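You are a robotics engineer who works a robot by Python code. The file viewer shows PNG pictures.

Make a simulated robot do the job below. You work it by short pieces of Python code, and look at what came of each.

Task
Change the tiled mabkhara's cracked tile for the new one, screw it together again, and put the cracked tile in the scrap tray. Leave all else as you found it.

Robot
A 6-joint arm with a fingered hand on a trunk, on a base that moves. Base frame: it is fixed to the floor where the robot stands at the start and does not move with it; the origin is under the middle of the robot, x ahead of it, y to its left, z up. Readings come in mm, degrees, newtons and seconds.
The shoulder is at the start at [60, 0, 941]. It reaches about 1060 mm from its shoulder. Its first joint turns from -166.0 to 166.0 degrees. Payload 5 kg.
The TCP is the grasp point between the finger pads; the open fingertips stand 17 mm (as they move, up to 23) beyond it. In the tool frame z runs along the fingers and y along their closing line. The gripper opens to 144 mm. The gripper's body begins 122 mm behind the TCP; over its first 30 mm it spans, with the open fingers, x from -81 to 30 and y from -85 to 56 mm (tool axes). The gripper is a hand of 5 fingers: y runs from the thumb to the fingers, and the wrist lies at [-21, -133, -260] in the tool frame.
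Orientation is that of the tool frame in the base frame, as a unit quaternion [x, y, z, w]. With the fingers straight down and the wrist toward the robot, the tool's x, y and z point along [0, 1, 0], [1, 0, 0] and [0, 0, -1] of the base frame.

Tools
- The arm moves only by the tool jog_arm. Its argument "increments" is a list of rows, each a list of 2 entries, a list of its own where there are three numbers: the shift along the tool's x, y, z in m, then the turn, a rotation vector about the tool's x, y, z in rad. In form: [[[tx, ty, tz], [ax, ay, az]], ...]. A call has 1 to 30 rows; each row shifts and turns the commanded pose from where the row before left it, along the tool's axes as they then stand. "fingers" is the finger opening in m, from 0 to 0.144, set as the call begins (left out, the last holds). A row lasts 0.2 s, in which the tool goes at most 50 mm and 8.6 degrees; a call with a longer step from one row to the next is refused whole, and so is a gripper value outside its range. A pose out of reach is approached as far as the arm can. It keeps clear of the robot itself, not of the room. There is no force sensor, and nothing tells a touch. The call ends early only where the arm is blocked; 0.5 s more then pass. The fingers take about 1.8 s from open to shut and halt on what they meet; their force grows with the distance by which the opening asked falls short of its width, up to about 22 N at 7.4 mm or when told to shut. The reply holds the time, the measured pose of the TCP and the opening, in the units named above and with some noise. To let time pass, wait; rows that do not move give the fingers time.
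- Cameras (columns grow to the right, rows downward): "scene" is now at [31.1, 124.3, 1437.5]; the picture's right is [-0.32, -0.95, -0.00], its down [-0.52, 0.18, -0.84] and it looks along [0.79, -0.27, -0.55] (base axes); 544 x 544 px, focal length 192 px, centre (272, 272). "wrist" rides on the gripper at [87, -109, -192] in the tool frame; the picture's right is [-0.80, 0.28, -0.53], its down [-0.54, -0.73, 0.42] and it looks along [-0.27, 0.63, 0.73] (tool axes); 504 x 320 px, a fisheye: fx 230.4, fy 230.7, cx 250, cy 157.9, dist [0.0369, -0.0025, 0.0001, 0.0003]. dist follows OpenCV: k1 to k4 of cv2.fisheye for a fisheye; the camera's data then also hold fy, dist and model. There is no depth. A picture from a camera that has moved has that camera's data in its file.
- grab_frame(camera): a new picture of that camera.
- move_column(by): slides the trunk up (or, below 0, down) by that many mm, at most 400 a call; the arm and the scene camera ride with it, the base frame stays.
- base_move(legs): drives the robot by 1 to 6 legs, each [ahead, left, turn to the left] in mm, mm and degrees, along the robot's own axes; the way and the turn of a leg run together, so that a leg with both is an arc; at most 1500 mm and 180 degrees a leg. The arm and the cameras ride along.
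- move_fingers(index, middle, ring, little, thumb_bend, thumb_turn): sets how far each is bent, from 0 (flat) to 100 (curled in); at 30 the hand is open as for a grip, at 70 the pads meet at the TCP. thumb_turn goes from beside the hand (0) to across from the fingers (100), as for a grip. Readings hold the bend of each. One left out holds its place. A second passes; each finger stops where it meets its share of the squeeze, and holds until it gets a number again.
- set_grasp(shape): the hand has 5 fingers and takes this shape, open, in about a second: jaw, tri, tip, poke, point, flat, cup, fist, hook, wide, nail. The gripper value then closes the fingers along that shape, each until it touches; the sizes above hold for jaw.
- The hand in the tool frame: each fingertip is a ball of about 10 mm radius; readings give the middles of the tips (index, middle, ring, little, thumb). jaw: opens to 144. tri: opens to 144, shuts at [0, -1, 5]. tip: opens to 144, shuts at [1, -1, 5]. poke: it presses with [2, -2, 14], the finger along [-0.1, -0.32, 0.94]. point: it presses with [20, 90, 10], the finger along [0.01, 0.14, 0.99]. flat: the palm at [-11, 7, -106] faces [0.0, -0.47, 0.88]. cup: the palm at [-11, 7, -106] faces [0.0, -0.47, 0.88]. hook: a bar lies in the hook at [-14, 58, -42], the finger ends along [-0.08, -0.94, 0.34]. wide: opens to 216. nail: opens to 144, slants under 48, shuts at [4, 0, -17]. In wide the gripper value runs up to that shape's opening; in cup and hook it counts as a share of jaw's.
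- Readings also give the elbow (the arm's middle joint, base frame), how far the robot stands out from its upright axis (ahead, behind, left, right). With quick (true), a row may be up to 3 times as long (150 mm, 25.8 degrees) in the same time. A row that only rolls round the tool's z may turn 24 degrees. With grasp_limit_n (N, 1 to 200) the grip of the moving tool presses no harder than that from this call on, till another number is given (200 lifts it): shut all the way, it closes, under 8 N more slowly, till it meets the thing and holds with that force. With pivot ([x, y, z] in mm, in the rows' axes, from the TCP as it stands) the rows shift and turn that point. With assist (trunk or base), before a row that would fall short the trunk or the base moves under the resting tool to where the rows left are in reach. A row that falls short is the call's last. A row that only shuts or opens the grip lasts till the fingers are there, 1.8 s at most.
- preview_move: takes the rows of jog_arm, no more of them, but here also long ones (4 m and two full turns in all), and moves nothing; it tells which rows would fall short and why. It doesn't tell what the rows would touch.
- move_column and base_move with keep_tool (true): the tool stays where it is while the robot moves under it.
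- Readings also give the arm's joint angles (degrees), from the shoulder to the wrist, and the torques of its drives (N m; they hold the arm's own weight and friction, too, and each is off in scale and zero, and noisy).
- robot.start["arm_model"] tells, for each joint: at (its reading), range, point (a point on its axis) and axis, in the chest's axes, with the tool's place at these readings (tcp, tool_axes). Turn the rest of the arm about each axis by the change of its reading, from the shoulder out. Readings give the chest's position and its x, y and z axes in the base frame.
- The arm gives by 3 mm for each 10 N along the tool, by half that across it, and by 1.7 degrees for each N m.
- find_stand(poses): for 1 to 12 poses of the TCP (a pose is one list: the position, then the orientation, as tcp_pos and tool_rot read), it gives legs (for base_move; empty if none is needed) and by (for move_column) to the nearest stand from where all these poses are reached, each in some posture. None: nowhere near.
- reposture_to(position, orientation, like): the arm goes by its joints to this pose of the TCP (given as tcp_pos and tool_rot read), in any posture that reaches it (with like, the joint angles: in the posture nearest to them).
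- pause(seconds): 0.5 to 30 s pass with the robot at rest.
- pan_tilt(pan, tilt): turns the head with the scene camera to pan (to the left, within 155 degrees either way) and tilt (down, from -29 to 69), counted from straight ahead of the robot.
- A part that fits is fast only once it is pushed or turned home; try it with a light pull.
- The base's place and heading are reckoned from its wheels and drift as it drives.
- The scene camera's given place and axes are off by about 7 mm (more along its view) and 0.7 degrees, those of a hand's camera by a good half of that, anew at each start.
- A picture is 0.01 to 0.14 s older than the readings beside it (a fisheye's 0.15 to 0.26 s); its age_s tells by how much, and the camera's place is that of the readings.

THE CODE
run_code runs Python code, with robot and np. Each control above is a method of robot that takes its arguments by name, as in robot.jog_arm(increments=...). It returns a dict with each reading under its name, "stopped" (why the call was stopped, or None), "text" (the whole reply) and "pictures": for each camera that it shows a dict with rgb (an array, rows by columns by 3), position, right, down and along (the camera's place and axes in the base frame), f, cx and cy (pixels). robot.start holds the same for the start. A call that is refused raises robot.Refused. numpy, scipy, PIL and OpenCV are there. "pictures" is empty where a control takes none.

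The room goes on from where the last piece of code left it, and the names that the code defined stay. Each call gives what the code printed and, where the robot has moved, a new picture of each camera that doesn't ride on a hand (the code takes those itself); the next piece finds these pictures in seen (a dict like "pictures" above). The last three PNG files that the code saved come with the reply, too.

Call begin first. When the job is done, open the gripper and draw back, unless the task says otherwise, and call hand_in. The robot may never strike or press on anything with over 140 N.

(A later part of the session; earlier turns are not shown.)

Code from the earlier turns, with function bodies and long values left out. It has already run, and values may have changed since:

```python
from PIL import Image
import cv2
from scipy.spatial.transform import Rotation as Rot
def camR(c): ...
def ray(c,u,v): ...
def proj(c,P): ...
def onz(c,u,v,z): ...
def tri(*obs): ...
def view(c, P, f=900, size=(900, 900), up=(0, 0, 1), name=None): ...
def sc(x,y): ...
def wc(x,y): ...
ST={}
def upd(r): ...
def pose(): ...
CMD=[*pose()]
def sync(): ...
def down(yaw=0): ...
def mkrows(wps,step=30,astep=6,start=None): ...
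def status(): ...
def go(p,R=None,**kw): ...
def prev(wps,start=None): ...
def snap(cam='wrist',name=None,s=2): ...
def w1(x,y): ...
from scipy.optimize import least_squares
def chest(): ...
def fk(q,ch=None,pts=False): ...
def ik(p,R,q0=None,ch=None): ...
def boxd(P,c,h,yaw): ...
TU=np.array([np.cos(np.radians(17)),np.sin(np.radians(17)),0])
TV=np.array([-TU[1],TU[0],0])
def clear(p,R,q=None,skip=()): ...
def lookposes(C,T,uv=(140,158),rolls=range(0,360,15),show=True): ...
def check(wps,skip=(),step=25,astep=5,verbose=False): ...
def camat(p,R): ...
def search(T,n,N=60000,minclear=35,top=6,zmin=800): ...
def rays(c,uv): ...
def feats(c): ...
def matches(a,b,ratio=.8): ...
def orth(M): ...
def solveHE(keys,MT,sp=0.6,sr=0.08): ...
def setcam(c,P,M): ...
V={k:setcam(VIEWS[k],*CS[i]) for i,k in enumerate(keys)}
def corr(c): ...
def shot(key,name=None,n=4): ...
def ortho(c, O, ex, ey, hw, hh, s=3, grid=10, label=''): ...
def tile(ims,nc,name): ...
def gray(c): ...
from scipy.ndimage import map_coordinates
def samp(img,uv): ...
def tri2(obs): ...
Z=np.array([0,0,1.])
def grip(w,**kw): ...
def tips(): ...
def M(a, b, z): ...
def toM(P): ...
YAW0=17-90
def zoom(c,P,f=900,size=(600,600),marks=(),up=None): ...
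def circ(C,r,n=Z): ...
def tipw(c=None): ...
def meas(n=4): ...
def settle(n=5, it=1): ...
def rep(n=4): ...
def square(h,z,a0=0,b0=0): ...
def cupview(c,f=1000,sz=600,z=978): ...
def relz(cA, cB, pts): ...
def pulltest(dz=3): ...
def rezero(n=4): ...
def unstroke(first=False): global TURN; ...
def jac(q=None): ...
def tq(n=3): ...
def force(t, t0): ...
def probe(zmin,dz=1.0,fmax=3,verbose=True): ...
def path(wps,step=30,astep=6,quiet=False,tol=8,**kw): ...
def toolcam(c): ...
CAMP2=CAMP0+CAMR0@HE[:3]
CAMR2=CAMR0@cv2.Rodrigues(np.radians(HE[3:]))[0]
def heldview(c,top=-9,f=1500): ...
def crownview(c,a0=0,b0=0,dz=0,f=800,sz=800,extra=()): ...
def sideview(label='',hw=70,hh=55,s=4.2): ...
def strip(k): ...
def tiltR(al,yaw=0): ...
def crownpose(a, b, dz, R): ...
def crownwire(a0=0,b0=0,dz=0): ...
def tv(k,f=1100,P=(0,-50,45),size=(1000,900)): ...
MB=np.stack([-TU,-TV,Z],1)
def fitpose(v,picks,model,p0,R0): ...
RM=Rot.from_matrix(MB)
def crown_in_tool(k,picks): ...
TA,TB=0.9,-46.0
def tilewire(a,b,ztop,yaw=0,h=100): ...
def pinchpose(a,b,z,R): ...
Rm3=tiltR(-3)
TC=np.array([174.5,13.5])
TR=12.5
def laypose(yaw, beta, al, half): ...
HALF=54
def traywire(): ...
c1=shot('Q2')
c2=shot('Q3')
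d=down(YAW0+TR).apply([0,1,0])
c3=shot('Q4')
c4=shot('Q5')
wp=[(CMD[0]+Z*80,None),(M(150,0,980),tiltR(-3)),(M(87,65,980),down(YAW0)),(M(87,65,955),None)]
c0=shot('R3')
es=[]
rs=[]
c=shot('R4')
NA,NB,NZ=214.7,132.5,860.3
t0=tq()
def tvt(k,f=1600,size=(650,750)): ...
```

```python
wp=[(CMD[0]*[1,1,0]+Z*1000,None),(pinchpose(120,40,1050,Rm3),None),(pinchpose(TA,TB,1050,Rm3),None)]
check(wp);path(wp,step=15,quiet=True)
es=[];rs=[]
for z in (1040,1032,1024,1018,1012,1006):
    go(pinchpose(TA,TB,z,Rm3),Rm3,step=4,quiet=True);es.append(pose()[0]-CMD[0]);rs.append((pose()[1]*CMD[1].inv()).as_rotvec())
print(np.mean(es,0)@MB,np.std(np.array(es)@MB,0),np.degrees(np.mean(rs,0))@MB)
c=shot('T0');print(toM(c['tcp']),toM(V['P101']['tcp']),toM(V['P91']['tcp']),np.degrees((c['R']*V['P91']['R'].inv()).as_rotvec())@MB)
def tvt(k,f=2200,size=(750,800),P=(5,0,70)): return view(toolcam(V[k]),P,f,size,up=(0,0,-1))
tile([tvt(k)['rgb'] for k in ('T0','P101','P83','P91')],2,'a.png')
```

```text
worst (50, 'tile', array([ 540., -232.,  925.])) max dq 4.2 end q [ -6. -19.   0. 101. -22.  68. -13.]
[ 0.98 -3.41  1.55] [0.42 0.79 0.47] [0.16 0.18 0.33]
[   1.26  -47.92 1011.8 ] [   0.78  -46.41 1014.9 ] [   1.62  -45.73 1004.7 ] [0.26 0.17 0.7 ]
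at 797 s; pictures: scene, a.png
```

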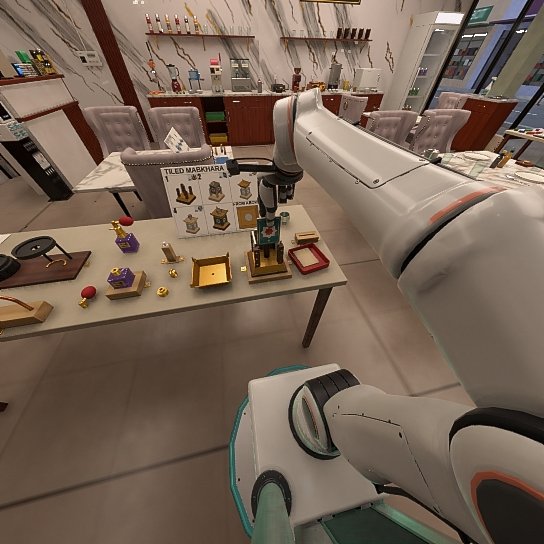

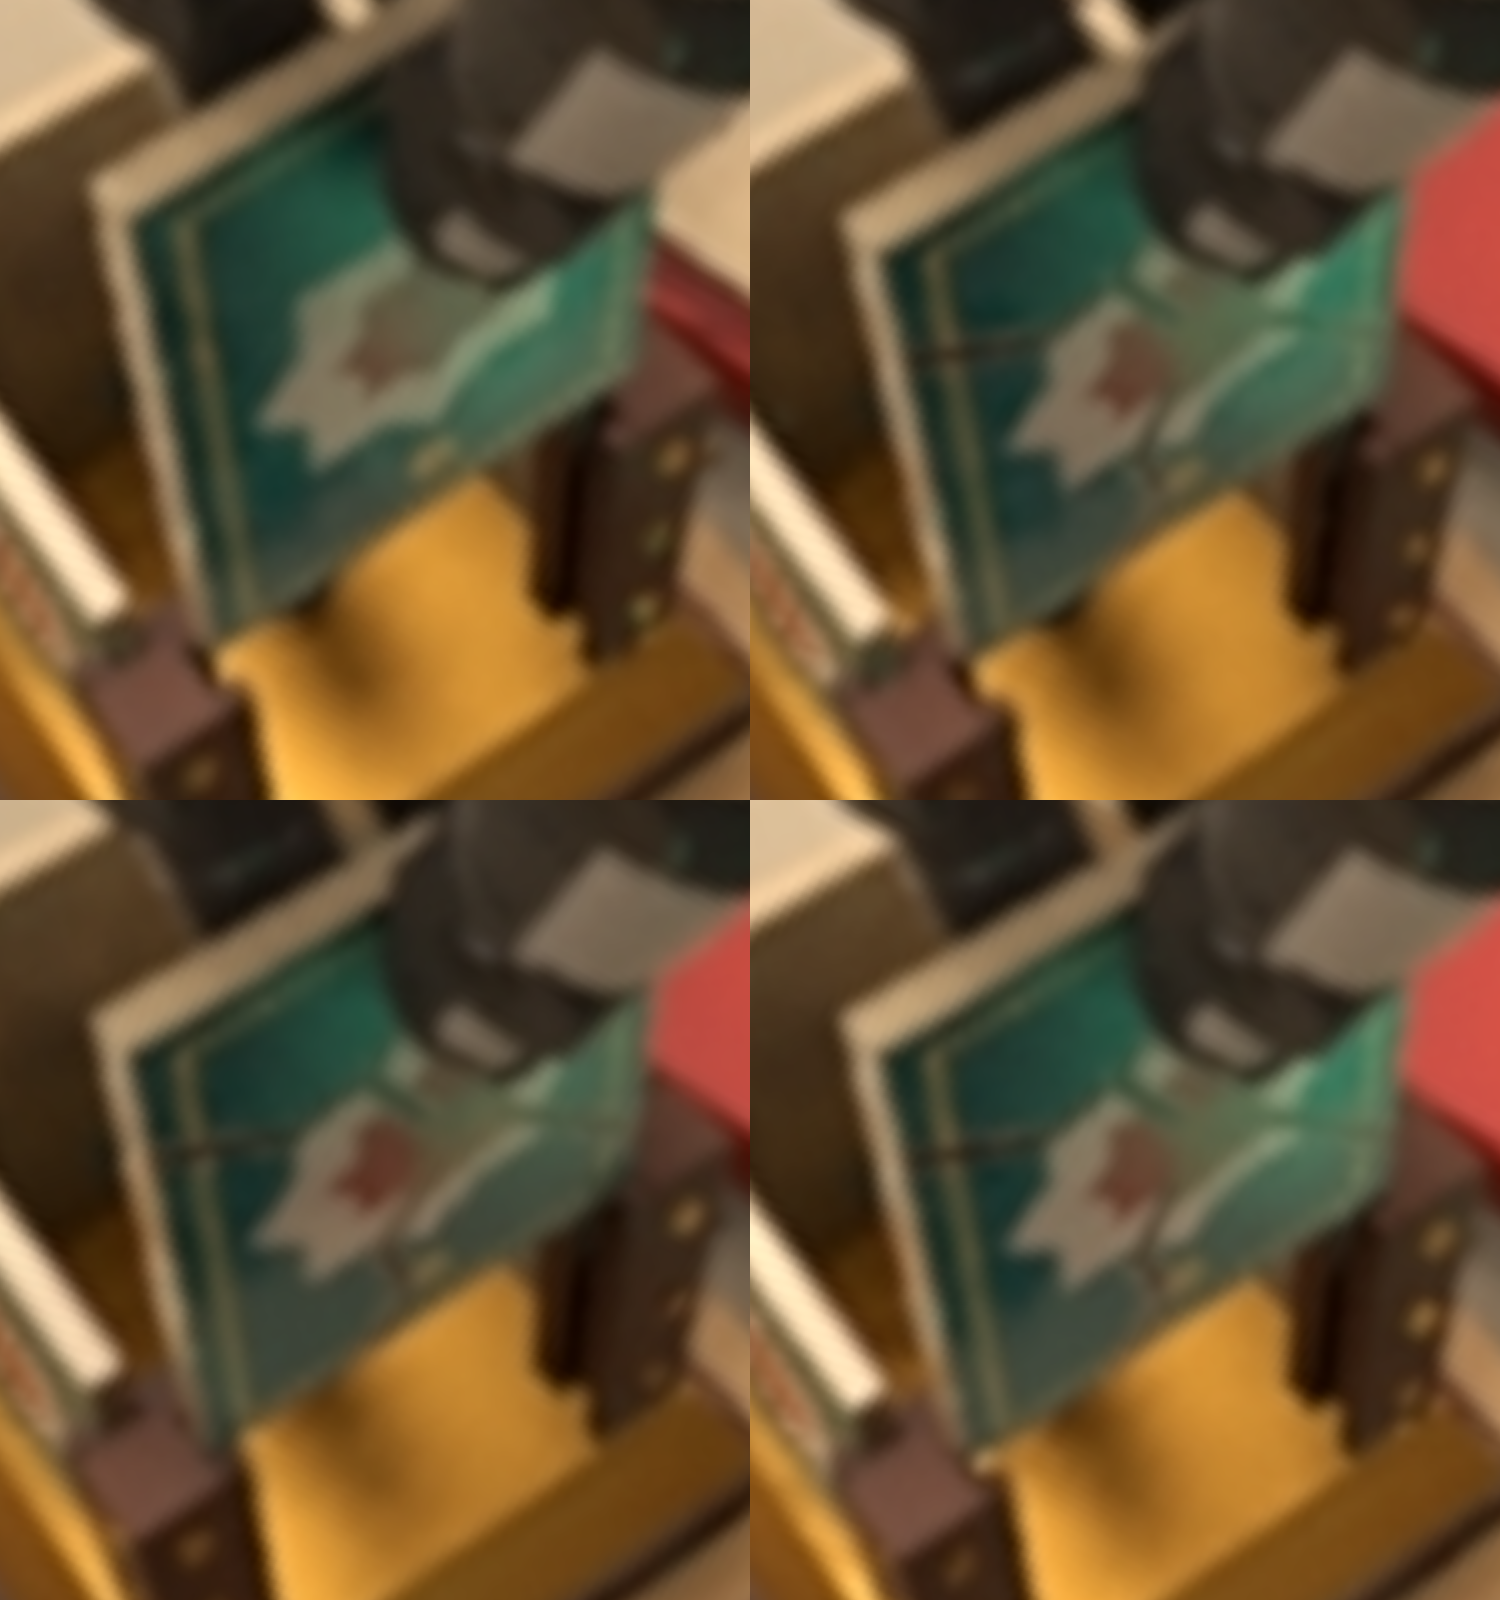

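```python
from scipy.ndimage import gaussian_filter,spline_filter
def bp(c):
    if '_bp' in c and c['_bp'][0] is c['rgb']: return c['_bp'][1]
    g=np.log(c['rgb'].astype(float)+12)
    o=np.stack([spline_filter(gaussian_filter(g[...,i],0.6)-gaussian_filter(g[...,i],2.2),3) for i in range(3)])
    c['_bp']=(c['rgb'],o);return o
def sbp(B,uv): return np.stack([map_coordinates(b,[uv[:,1],uv[:,0]],order=3,prefilter=False,mode='nearest') for b in B],1)
def rect(O,e1,e2,sp=1.0):
    n1=max(2,int(np.linalg.norm(e1)/sp));n2=max(2,int(np.linalg.norm(e2)/sp))
    s,t=np.meshgrid(np.linspace(0,1,n1),np.linspace(0,1,n2));return np.array(O)+s.reshape(-1,1)*np.array(e1)+t.reshape(-1,1)*np.array(e2)
def align(cr,cc,X,ctr,x0=None,prior=None,sig=0.04):
    # rigid motion about ctr that takes the points X (as seen in cr) to where they are seen in cc
    Br,Bc=bp(cr),bp(cc);I0=sbp(Br,proj(cr,X))
    def mv(x): return Rot.from_rotvec(np.radians(x[3:6])).apply(X-ctr)+ctr+x[:3]
    def f(x):
        r=(sbp(Bc,proj(cc,mv(x)))-I0).ravel();r=np.sign(r)*np.sqrt(np.log1p((r/sig)**2))*0.25
        return r if prior is None else np.r_[r,x/np.array(prior)]
    s=least_squares(f,np.zeros(6) if x0 is None else np.array(x0,float),diff_step=None,x_scale=[1,1,1,.5,.5,.5],method='lm')
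    cov=np.linalg.inv(s.jac.T@s.jac);I1=sbp(Bc,proj(cc,mv(s.x)))
    return s.x,np.sqrt(np.diag(cov)),np.corrcoef(I0.ravel(),I1.ravel())[0,1]
def Mcam(c): # camera in the (a,b,z) frame
    return setcam(c,toM(c['position']),MB.T@camR(c))
BODY=np.vstack([rect((-53,-54,903),(15,0,0),(0,17,0)),rect((-53,-53,820),(19,0,0),(0,0,83),1.2),rect((34,-53,820),(21,0,0),(0,0,75),1.2),
   rect((-49,-39,917),(9,0,0),(0,78,0)),rect((-47,-30,830),(0,60,0),(0,0,85),2),rect((-53,-53,817),(106,0,0),(0,-18,-28),1.6),rect((-53,-53,817),(0,80,0),(-18,0,-28),1.8),
   rect((-90,-90,778),(180,0,0),(0,20,0),2),rect((-90,-90,778),(20,0,0),(0,180,0),2),rect((-112,-15,762),(24,0,0),(0,30,0),1.2)])
def showpts(c,X,name,s=5):
    uv=proj(c,X);x0,y0=np.floor(uv.min(0)-8).astype(int).clip(0);x1,y1=np.ceil(uv.max(0)+8).astype(int)
    im=cv2.resize(c['rgb'][y0:y1,x0:x1],None,fx=s,fy=s,interpolation=cv2.INTER_CUBIC)
    for u,v in uv[::2]: im[min(int((v-y0+.5)*s),im.shape[0]-1),min(int((u-x0+.5)*s),im.shape[1]-1)]=(0,255,0)
    Image.fromarray(im).save(name)
showpts(Mcam(V['P91']),BODY,'a.png',6)
# tile face in the tool frame for the reference
pR,RR=V['P91']['tcp'],V['P91']['R']
RT=(RM.inv()*tiltR(-3)).inv()  # a,b,z -> tool
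def T2(p): return RT.apply(np.array(p,float))
T0t=np.array([0,-.8,-3.8])
TILE=np.vstack([rect((-39,-3,-101),(79,0,0),(0,0,52),1.0),rect((-39,-3,-49),(24,0,0),(0,0,49),1.0),rect((-38,-3,0),(38,0,0),(0,7,0),1.0),rect((-37.2,-3,-95),(0,7,0),(0,0,95),1.0)])
TILEt=T2(TILE)+T0t
showpts(toolcam(V['P91']),TILEt,'b.png',9)
G=np.array([1,-46,903.])
for k in ('P83','P101','T0'):
    print(k,'body',*align(Mcam(V['P91']),Mcam(V[k]),BODY,G,prior=[2,2,2,.2,.2,.2]))
    print(k,'tile',*align(toolcam(V['P91']),toolcam(V[k]),TILEt,T2((0,0,-100))+T0t,x0=[0,0,-4 if k=='T0' else 0,0,0,0]))
```

```text
P83 body [ 0.63  1.13 -1.2   0.05  0.    0.05] [0.04 0.1  0.21 0.04 0.02 0.03] 0.9601596150623569
P83 tile [-0.04  1.67  0.09 -1.1  -0.03  0.49] [0.13 0.16 0.44 0.07 0.05 0.11] 0.9689583183741708
P101 body [-1.56  0.84 -0.09  0.15  0.13 -0.01] [0.04 0.1  0.22 0.04 0.02 0.03] 0.9651851385366882
P101 tile [-0.22  0.3   0.95  0.15  0.01 -0.03] [0.11 0.14 0.39 0.07 0.05 0.09] 0.9698288289924734
T0 body [ 1.09  0.82  0.2  -0.03  0.01 -0.04] [0.04 0.1  0.21 0.04 0.02 0.03] 0.9619314843110355
T0 tile [ 0.24  0.55 -4.61  0.44  0.61 -1.25] [0.12 0.16 0.42 0.07 0.05 0.12] 0.8463493609729459
at 797 s; pictures: a.png, b.png
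```

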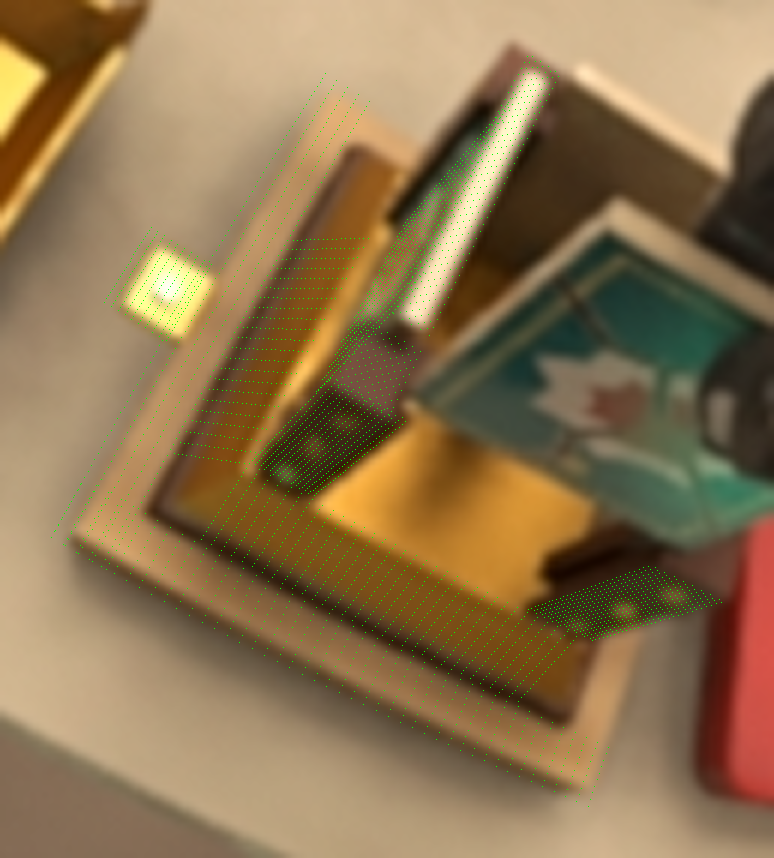

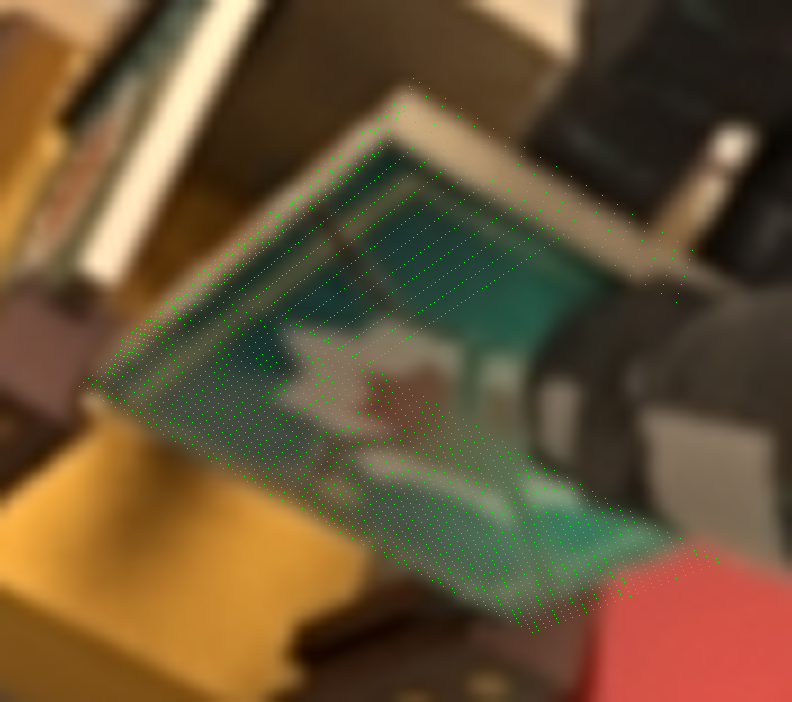

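```python
FT=T2((0,0,-100))+T0t
def tilestate(k,z0=0,show=True,TP=None):
    xb,_,cb=align(Mcam(V['P91']),Mcam(V[k]),BODY,G,prior=[2,2,2,.2,.2,.2])
    xt,_,ct=align(toolcam(V['P91']),toolcam(V[k]),TILEt if TP is None else TP,FT,x0=[0,0,z0,0,0,0])
    P=T2([(-37,0,-100),(37,0,-100),(0,0,0)])+T0t
    P=Rot.from_rotvec(np.radians(xt[3:])).apply(P-FT)+FT+xt[:3]
    c=Mcam(V[k]);P=(P-CAMP2)@CAMR2@camR(c).T+c['position']
    P=Rot.from_rotvec(np.radians(xb[3:])).inv().apply(P-G-xb[:3])+G
    f=(P[0]+P[1])/2;e=P[1]-P[0];u=P[2]-f
    out=np.array([*f,np.degrees(np.arctan2(e[1],e[0])),np.degrees(np.arctan2(u[0],u[2])),np.degrees(np.arctan2(u[1],u[2]))])
    if show: print(k,'foot',out[:3],'yaw,lean a,lean b',out[3:],'corr',round(cb,2),round(ct,2))
    return out
for k in ('P53','P75','P83','P91','P101'): tilestate(k)
tilestate('T0',-4);
```

```text
P53 foot [  1.53 -45.41 869.97] yaw,lean a,lean b [-0.54  0.38 -0.85] corr 0.92 0.81
P75 foot [  1.83 -45.74 891.97] yaw,lean a,lean b [-1.2  -0.34 -1.54] corr 0.96 0.92
P83 foot [  1.49 -46.66 901.57] yaw,lean a,lean b [-0.7  -0.02 -1.03] corr 0.96 0.97
P91 foot [  0.58 -47.75 908.66] yaw,lean a,lean b [-0.2   0.04  0.1 ] corr 1.0 1.0
P101 foot [  1.29 -47.36 917.23] yaw,lean a,lean b [-0.14  0.06  0.3 ] corr 0.97 0.97
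T0 foot [  1.14 -49.81 920.92] yaw,lean a,lean b [1.54 0.63 0.21] corr 0.96 0.85
at 797 s; pictures: none, as the robot has not moved
```

```python
TIN=T2(np.vstack([rect((-36,-3,-97),(72,0,0),(0,0,12),.7),rect((-36,-3,-85),(20,0,0),(0,0,50),.8),rect((27,-3,-85),(8,0,0),(0,0,25),.7),rect((-36,-3,-22),(28,0,0),(0,0,21),.8)]))+T0t
for k in ('P75','P83','P101'): tilestate(k,0,TP=TIN)
tilestate('T0',-4,TP=TIN)
TS=T2(np.vstack([rect((-38,-3,-68),(36,0,0),(0,0,30),.8),rect((-38,-3,-38),(22,0,0),(0,0,40),.8),rect((-38,-3,4),(40,0,0),(0,7,0),.8)]))+T0t
for k in ('S1','S2','T0'): print(k,*align(toolcam(V['S0']),toolcam(V[k]),TS,FT))
def face(k,dz,dy=0): return ortho(toolcam(V[k]),T2((0,-3+dy,-50+dz))+T0t,T2((1,0,0)),T2((0,0,1)),45,58,6,grid=10,label=k)
tile([face('P91',0),face('T0',4.6,.4),face('S2',4.6,.4)],3,'a.png')
```

```text
P75 foot [  1.4  -46.31 893.68] yaw,lean a,lean b [-0.49 -0.41 -1.66] corr 0.96 0.9
P83 foot [  1.22 -46.99 902.73] yaw,lean a,lean b [-0.32 -0.08 -1.15] corr 0.96 0.96
P101 foot [  1.43 -47.03 916.43] yaw,lean a,lean b [-0.14  0.12  0.4 ] corr 0.97 0.96
T0 foot [  0.99 -50.12 921.54] yaw,lean a,lean b [1.29 0.66 0.09] corr 0.96 0.89
S1 [-0.44 -0.33 -0.95  0.4  -0.09 -1.21] [0.2  0.23 0.7  0.12 0.09 0.2 ] 0.9641067619489767
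S2 [ 1.99  0.17  0.43  0.58  1.47 -2.38] [0.2  0.26 0.75 0.14 0.11 0.21] 0.9073710972838576
T0 [ 0.1   1.21  6.39  2.23  1.32 -2.4 ] [0.23 0.32 0.98 0.19 0.12 0.31] 0.85510051859687
at 797 s; pictures: a.png
```

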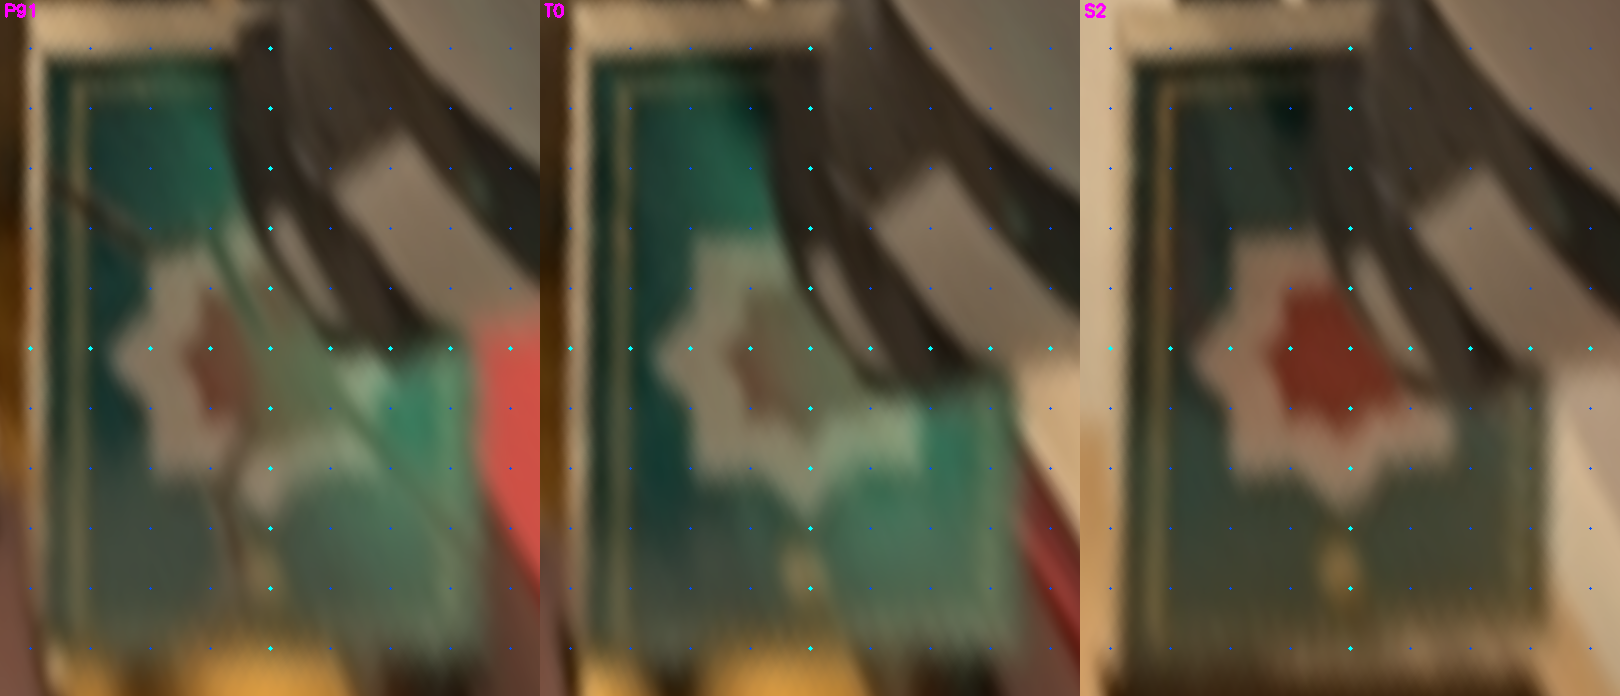

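```python
def adjust(st,tgt,gain=1.0,step=2):
    # st,tgt: foot a,b,z,yaw,lean a,lean b ; rotate about the foot
    d=(np.array(tgt,float)-st)*gain;d[np.isnan(d)]=0
    dR=Rot.from_rotvec(MB@np.radians([-d[5],d[4],d[3]]))
    foot=CMD[0]+CMD[1].apply(FT+[0,0,-4.5])
    go(foot+MB@d[:3]+dR.apply(CMD[0]-foot),dR*CMD[1],step=step,astep=.6,quiet=True)
def tstate(k):
    shot(k,n=5);return (tilestate(k,-4)+tilestate(k,-4,TP=TIN))/2
TGT=np.array([1.4,-46.0,908,-.4,0,np.nan])
st=(tilestate('T0',-4,False)+tilestate('T0',-4,False,TIN))/2
adjust(st,TGT+[0,0,4,0,0,0]);st=tstate('T1')
adjust(st,TGT);st=tstate('T2')
tile([tvt(k)['rgb'] for k in ('T2','P83')],2,'a.png')
```

```text
T1 foot [  2.13 -45.92 912.23] yaw,lean a,lean b [-0.33 -0.4  -0.07] corr 0.97 0.86
T1 foot [  2.36 -45.54 911.23] yaw,lean a,lean b [-0.63 -0.29  0.  ] corr 0.97 0.92
T2 foot [  1.65 -44.76 907.82] yaw,lean a,lean b [ 0.47  0.09 -0.13] corr 0.96 0.86
T2 foot [  1.99 -44.19 906.45] yaw,lean a,lean b [ 0.03  0.25 -0.07] corr 0.96 0.93
at 800 s; pictures: scene, a.png
```

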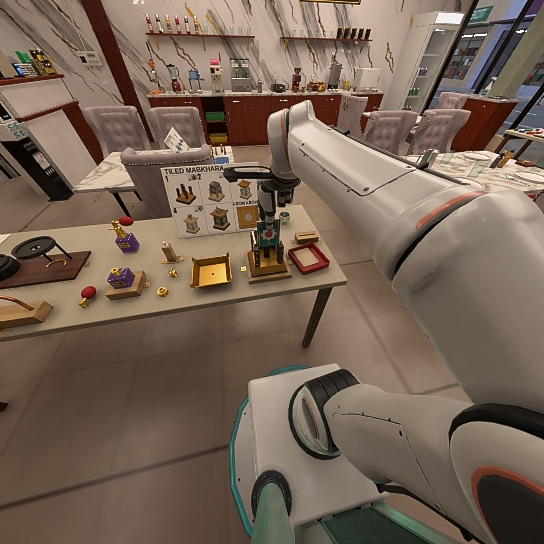

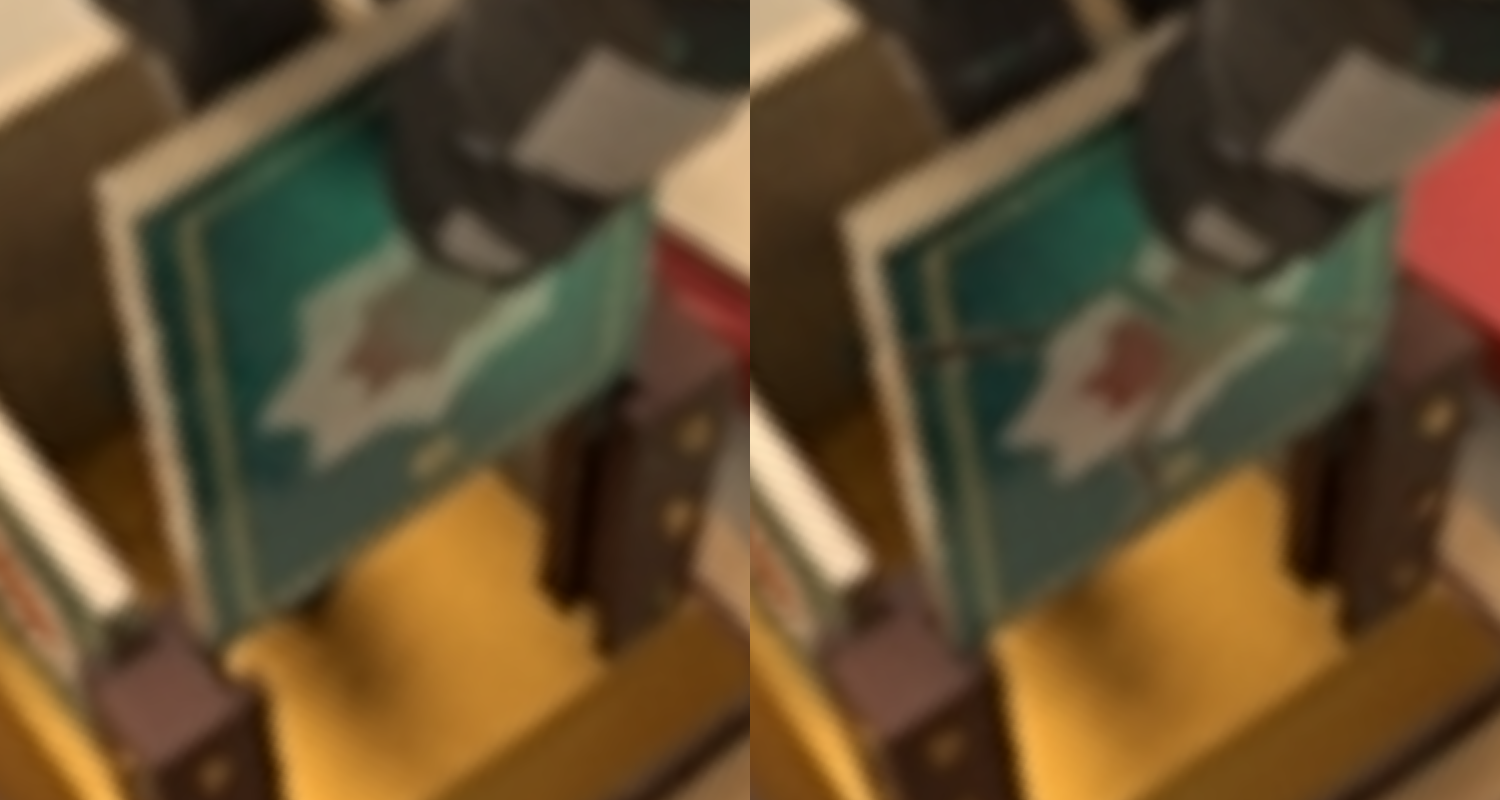

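```python
def mv(a=0,b=0,z=0,step=1.5): go(CMD[0]+MB@[a,b,z],step=step,quiet=True)
mv(-.2,-1.0,-1.5);st=tstate('T3')
t0=tq(4)
for i in range(8):
    mv(z=-1);F=force(tq(2),t0);print(i,toM(ST['tcp_pos']),F)
    if F[2]>1.6: break
st=tstate('T4')
tile([tvt(k)['rgb'] for k in ('T4','P83')],2,'a.png')
```

```text
T3 foot [  1.17 -46.9  906.08] yaw,lean a,lean b [ 0.31  0.19 -0.21] corr 0.96 0.86
T3 foot [  1.36 -46.73 905.58] yaw,lean a,lean b [-0.04  0.23 -0.22] corr 0.96 0.93
0 [ -0.37 -45.75 996.5 ] [-0.16 -0.11 -0.  ]
1 [ -0.69 -44.4  994.2 ] [-0.29  0.33 -0.12]
2 [  0.08 -46.31 994.2 ] [ 0.03 -0.57  0.21]
3 [  1.15 -45.9  992.7 ] [ 0.05  0.08 -0.03]
4 [  0.92 -45.62 992.1 ] [-0.06 -0.14 -0.01]
5 [ -0.29 -46.5  991.5 ] [-0.16  0.1   0.08]
6 [  0.13 -46.84 991.2 ] [-0.45 -0.32  1.67]
T4 foot [  2.15 -47.46 900.36] yaw,lean a,lean b [-0.17 -0.18  0.27] corr 0.96 0.87
T4 foot [  1.78 -48.07 901.47] yaw,lean a,lean b [ 0.05 -0.22  0.22] corr 0.96 0.93
at 815 s; pictures: scene, a.png
```

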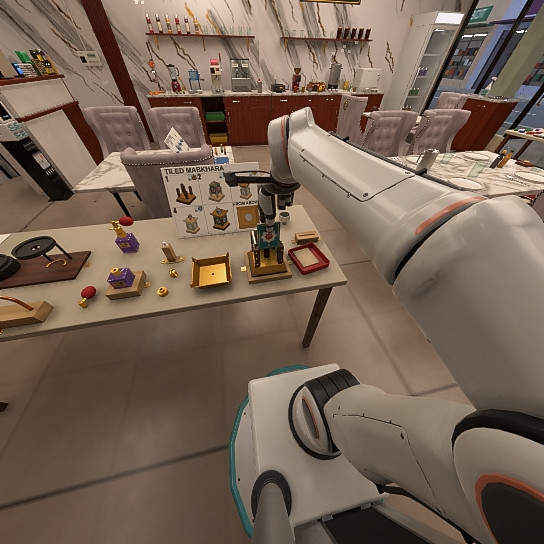

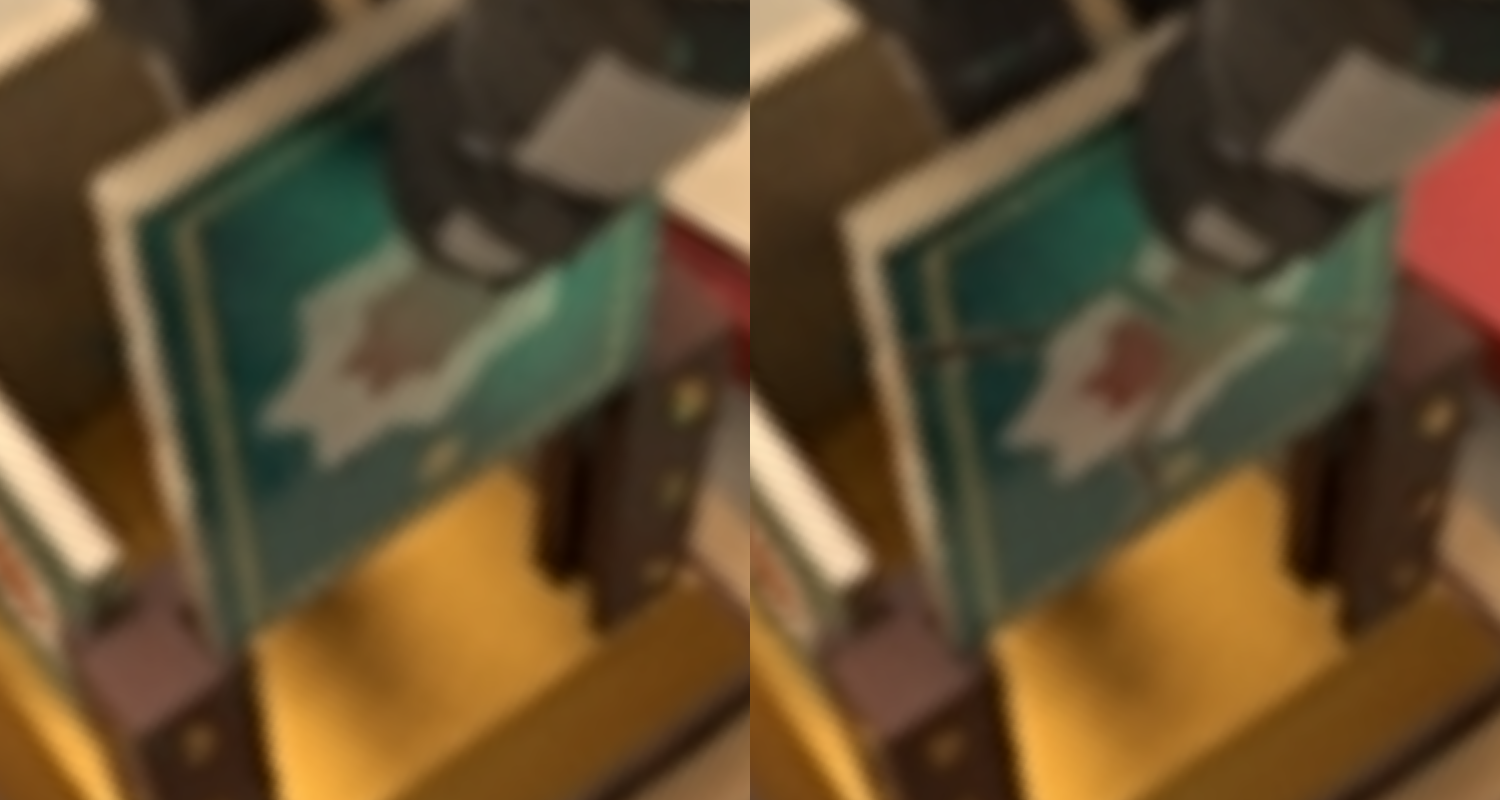

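```python
mv(z=2.5);mv(-.4,1.5,0);st=tstate('T5')
t0=tq(4)
for i in range(7):
    mv(z=-1);F=force(tq(2),t0);print(i,toM(ST['tcp_pos']),F)
    if F[2]>1.6: break
st=tstate('T6')
tile([tvt(k)['rgb'] for k in ('T6','P83')],2,'a.png')
```

```text
T5 foot [  1.05 -45.97 901.42] yaw,lean a,lean b [0.34 0.18 0.52] corr 0.96 0.86
T5 foot [  0.91 -46.18 901.68] yaw,lean a,lean b [0.33 0.21 0.51] corr 0.96 0.92
0 [  0.35 -44.4  990.9 ] [ 0.03  0.33 -0.2 ]
1 [  0.77 -44.74 989.3 ] [ 0.29 -0.55  0.24]
2 [  0.74 -44.83 989.4 ] [0.06 0.05 1.12]
3 [  0.44 -45.16 989.4 ] [ 1.1  -0.14  3.78]
T6 foot [  0.97 -45.95 899.46] yaw,lean a,lean b [0.49 0.52 0.07] corr 0.95 0.85
T6 foot [  0.45 -46.7  901.18] yaw,lean a,lean b [ 0.93  0.53 -0.05] corr 0.95 0.91
at 826 s; pictures: scene, a.png
```

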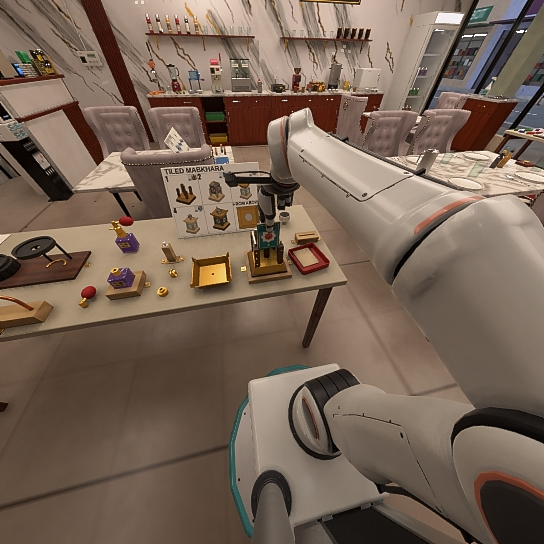

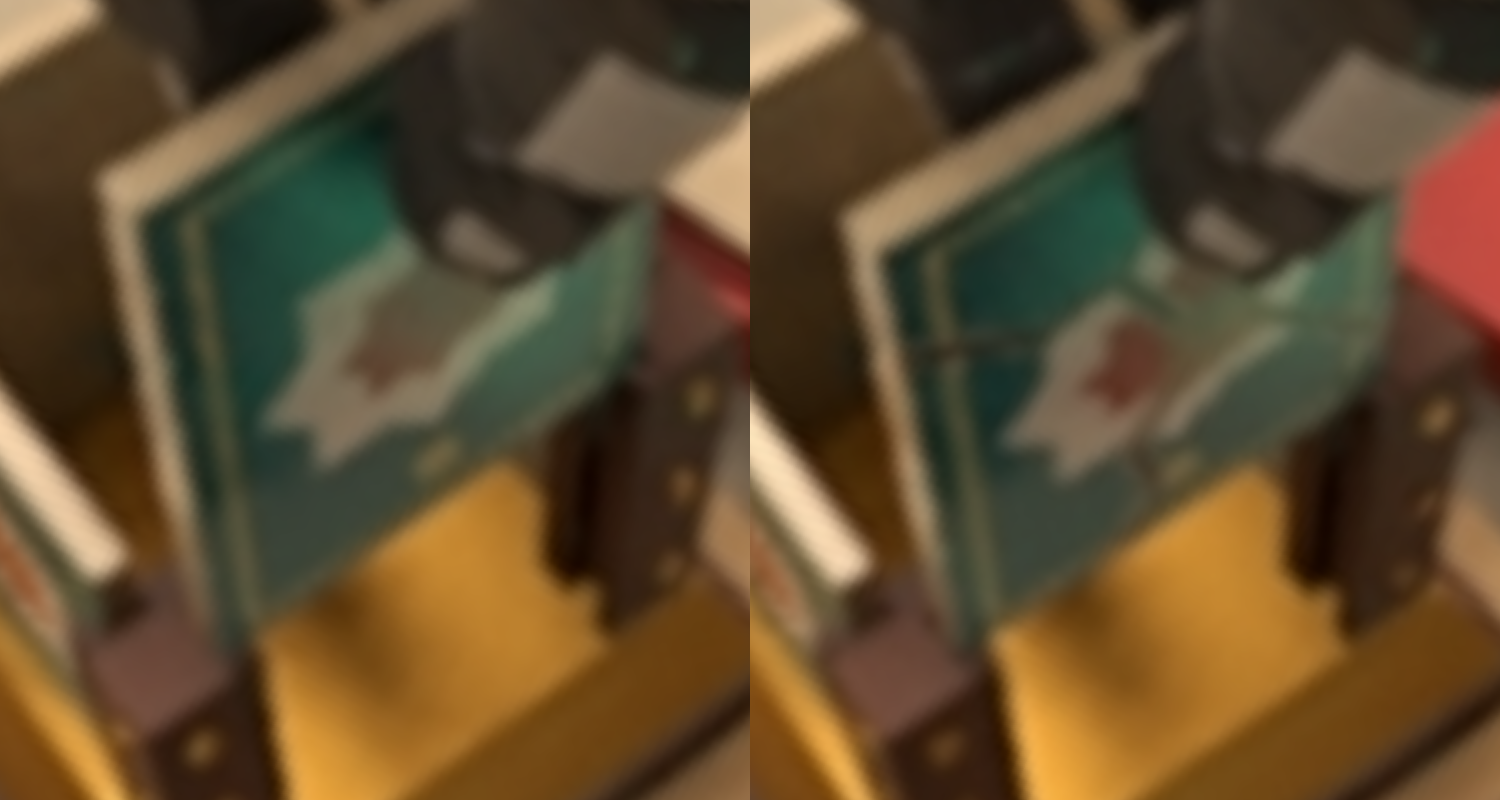

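```python
def trydown(n=7,fm=1.6,tag='T7'):
    t0=tq(3)
    for i in range(n):
        mv(z=-1);F=force(tq(2),t0);print(i,toM(ST['tcp_pos']),F)
        if F[2]>fm: break
    return tstate(tag)
mv(z=3.5);st=tstate('T5')
st0=st.copy();st0[:2]+= (902.5-st[2])*np.array([-88,-110])/290*0
adjust(st,[1.5,-45.9,np.nan,-.5,0,np.nan]);st=tstate('T5')
st=trydown()
tile([tvt(k)['rgb'] for k in ('T7','P75')],2,'a.png')
```

```text
T5 foot [  1.43 -45.23 901.12] yaw,lean a,lean b [ 1.04  0.42 -0.32] corr 0.96 0.85
T5 foot [  1.72 -44.73 899.87] yaw,lean a,lean b [ 0.84  0.55 -0.22] corr 0.96 0.9
T5 foot [  1.42 -46.3  901.46] yaw,lean a,lean b [-0.87 -0.02 -0.09] corr 0.95 0.85
T5 foot [  1.21 -46.51 902.19] yaw,lean a,lean b [-1.03  0.05 -0.33] corr 0.95 0.92
0 [ -0.42 -46.26 990.6 ] [-0.11 -0.12  0.11]
1 [ -0.75 -45.95 990.4 ] [ 0.35 -0.25  1.5 ]
2 [ -1.81 -46.35 990.  ] [-1.05 -0.45  3.72]
T7 foot [  0.26 -46.42 900.68] yaw,lean a,lean b [-1.23 -0.3  -0.53] corr 0.93 0.85
T7 foot [  0.09 -46.46 900.88] yaw,lean a,lean b [-1.06 -0.15 -0.56] corr 0.93 0.91
at 835 s; pictures: scene, a.png
```

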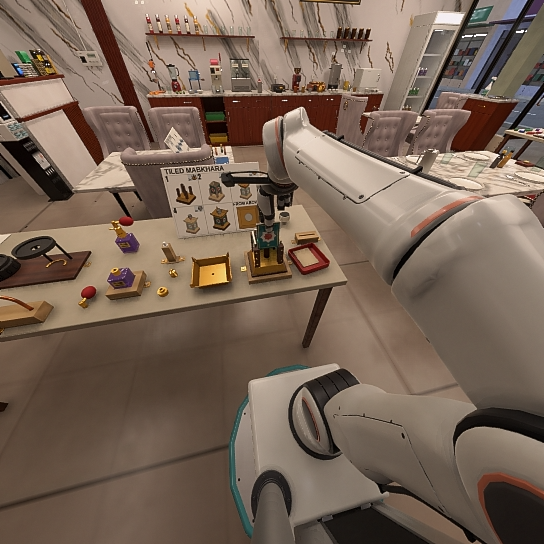

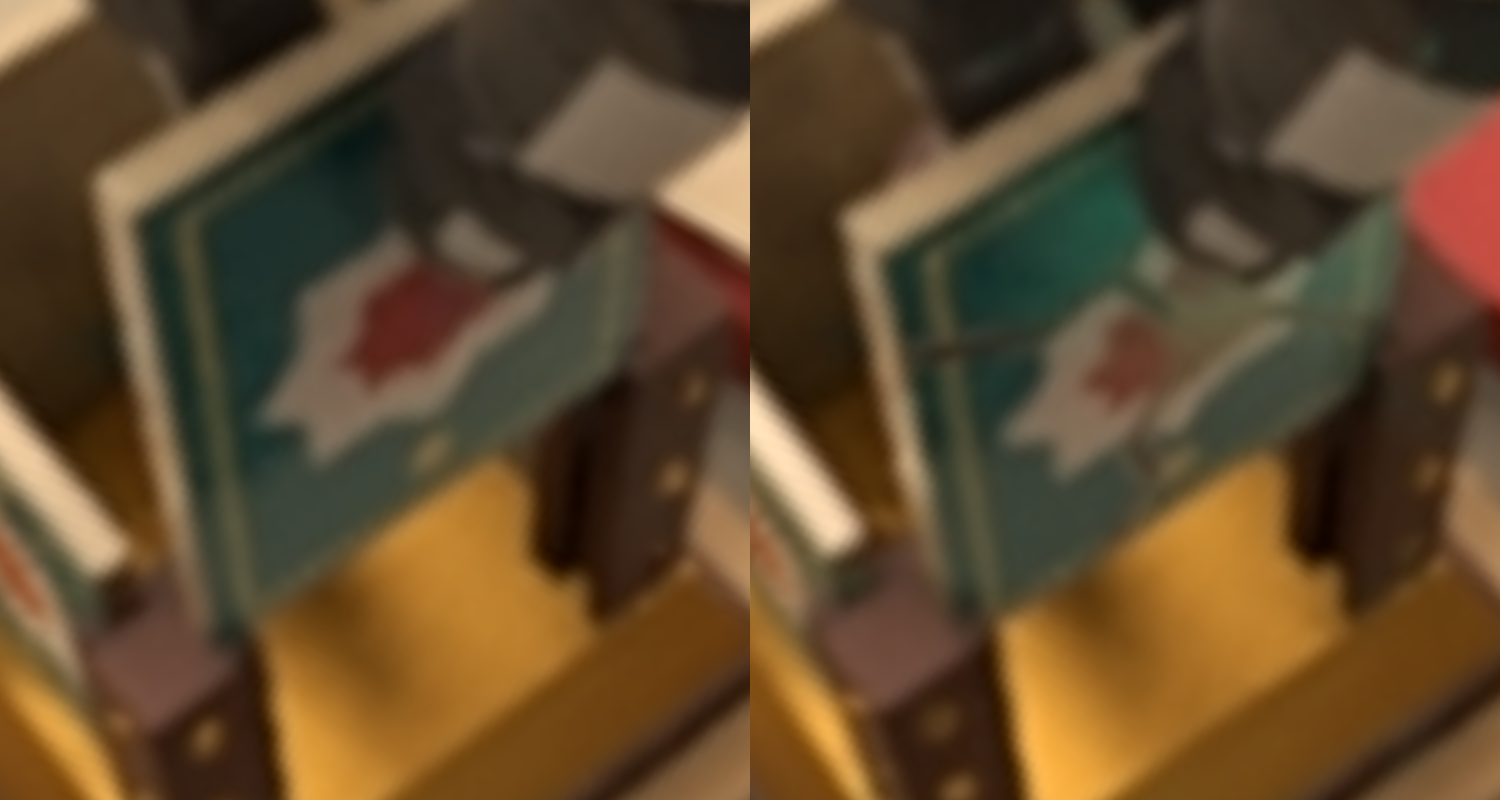

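```python
mv(z=6);st=tstate('T5')
adjust(st,[0.0,-45.8,905.5,-.3,4,np.nan],step=1)
def tilestate(k,z0=0,show=True,TP=None):
    xb,_,cb=align(Mcam(V['P91']),Mcam(V[k]),BODY,G,prior=[2,2,2,.2,.2,.2])
    xt,_,ct=align(toolcam(V['P91']),toolcam(V[k]),TILEt if TP is None else TP,FT,x0=[0,0,z0,0,0,0])
    P=T2([(-37,0,-100),(37,0,-100),(0,0,0)])+T0t
    P=Rot.from_rotvec(np.radians(xt[3:])).apply(P-FT)+FT+xt[:3]
    c=Mcam(V[k]);P=(P-CAMP2)@CAMR2@camR(c).T+c['position']
    P=Rot.from_rotvec(np.radians(xb[3:])).inv().apply(P-G-xb[:3])+G
    f=(P[0]+P[1])/2;e=P[1]-P[0];u=P[2]-f
    out=np.array([*f,np.degrees(np.arctan2(e[1],e[0])),np.degrees(np.arctan2(u[0],u[2])),np.degrees(np.arctan2(u[1],u[2]))])
    if show: print(k,'foot',out[:3],'yaw,la,lb',out[3:],'L',P[0],'R',P[1],round(cb,2),round(ct,2))
    return out
st=tstate('T5')
adjust(st,[0.0,-45.7,904.5,np.nan,np.nan,np.nan]);st=tstate('T5')
st=trydown(9)
tile([tvt(k)['rgb'] for k in ('T7','P75')],2,'a.png')
```

```text
T5 foot [  0.95 -47.48 903.65] yaw,lean a,lean b [-1.46 -0.18  0.65] corr 0.95 0.84
T5 foot [  0.96 -47.7  903.78] yaw,lean a,lean b [-1.67 -0.15  0.7 ] corr 0.95 0.92
T5 foot [  0.02 -46.14 908.29] yaw,la,lb [-0.47  3.34  0.24] L [-36.91 -45.84 910.45] R [ 36.96 -46.45 906.14] 0.94 0.87
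T5 foot [  0.19 -46.22 908.28] yaw,la,lb [-0.8   3.21  0.26] L [-36.75 -45.7  910.34] R [ 37.13 -46.74 906.21] 0.94 0.93
T5 foot [  0.33 -46.53 903.98] yaw,la,lb [-0.38  3.68  1.13] L [-36.6  -46.28 906.35] R [ 37.25 -46.77 901.62] 0.94 0.88
T5 foot [  0.15 -47.23 905.65] yaw,la,lb [-0.6   3.51  0.89] L [-36.78 -46.84 907.91] R [ 37.08 -47.61 903.39] 0.94 0.92
0 [  3.6  -42.67 990.9 ] [-0.1  -0.29  0.08]
1 [  6.35 -43.93 991.4 ] [-0.15  0.18 -0.2 ]
2 [  5.54 -43.16 991.3 ] [-0.15  0.15 -0.12]
3 [  4.64 -43.72 988.  ] [ 0.01 -0.31 -0.  ]
4 [  4.26 -43.92 986.6 ] [0.14 0.05 0.48]
5 [  5.63 -42.88 987.5 ] [ 0.34 -0.03  1.16]
6 [  5.72 -43.95 986.2 ] [ 0.9  -0.93  1.91]
T7 foot [ -1.78 -45.74 898.73] yaw,la,lb [-0.06  5.04 -0.57] L [-38.64 -45.71 901.98] R [ 35.08 -45.78 895.48] 0.93 0.84
T7 foot [ -1.48 -44.03 894.68] yaw,la,lb [0.47 5.54 0.04] L [-38.3  -44.33 898.25] R [ 35.35 -43.72 891.11] 0.93 0.85
at 854 s; pictures: scene, a.png
```

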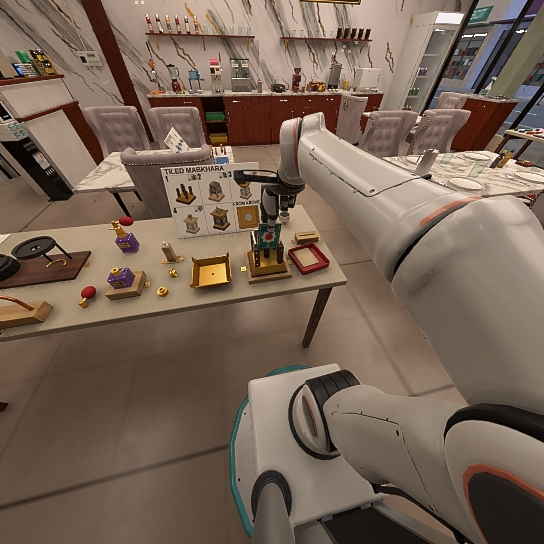

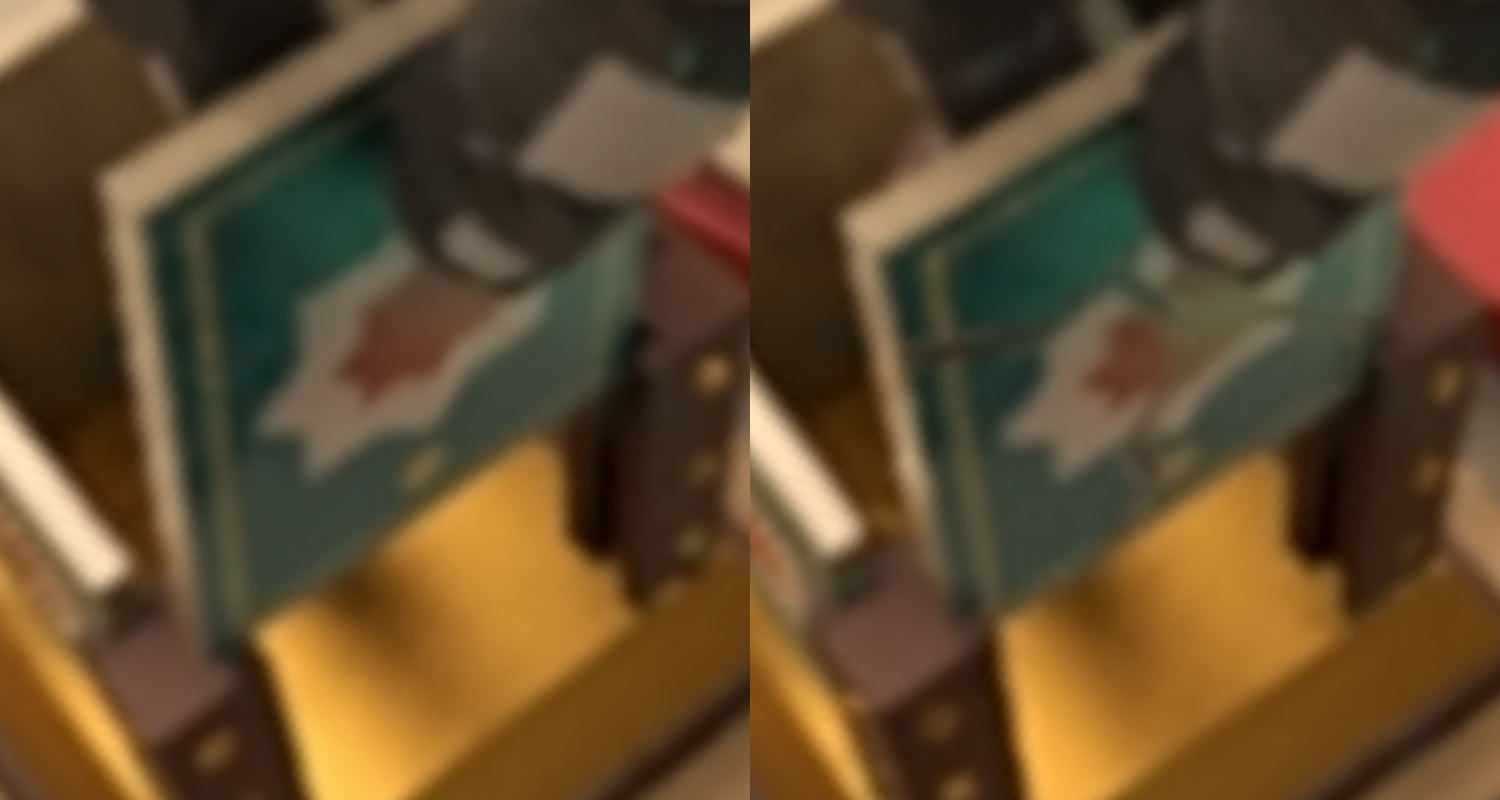

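```python
mv(z=2.5);st=tstate('T8');t0=tq()
for i in range(5):
    mv(a=.8);F=force(tq(2),t0);print(i,toM(ST['tcp_pos']),F)
    if F[0]<-.5: break
st=tstate('T8')
Image.fromarray(tvt('T8')['rgb']).save('a.png')
```

```text
T8 foot [ -1.81 -45.1  899.9 ] yaw,la,lb [ 0.48  5.25 -0.6 ] L [-38.66 -45.4  903.28] R [ 35.03 -44.79 896.52] 0.93 0.84
T8 foot [ -1.39 -43.59 896.45] yaw,la,lb [ 0.59  5.57 -0.21] L [-38.21 -43.97 900.04] R [ 35.43 -43.21 892.86] 0.93 0.86
0 [  5.18 -42.64 987.7 ] [-0.15  0.16 -0.2 ]
1 [  7.53 -42.83 988.3 ] [-0.57  0.28 -0.05]
T8 foot [ -1.83 -45.11 899.21] yaw,la,lb [ 0.36  6.12 -0.54] L [-38.61 -45.33 903.15] R [ 34.96 -44.88 895.26] 0.93 0.83
T8 foot [ -1.2  -42.72 893.72] yaw,la,lb [0.79 6.61 0.19] L [-37.95 -43.23 897.98] R [ 35.55 -42.22 889.47] 0.93 0.85
at 860 s; pictures: scene, a.png
```

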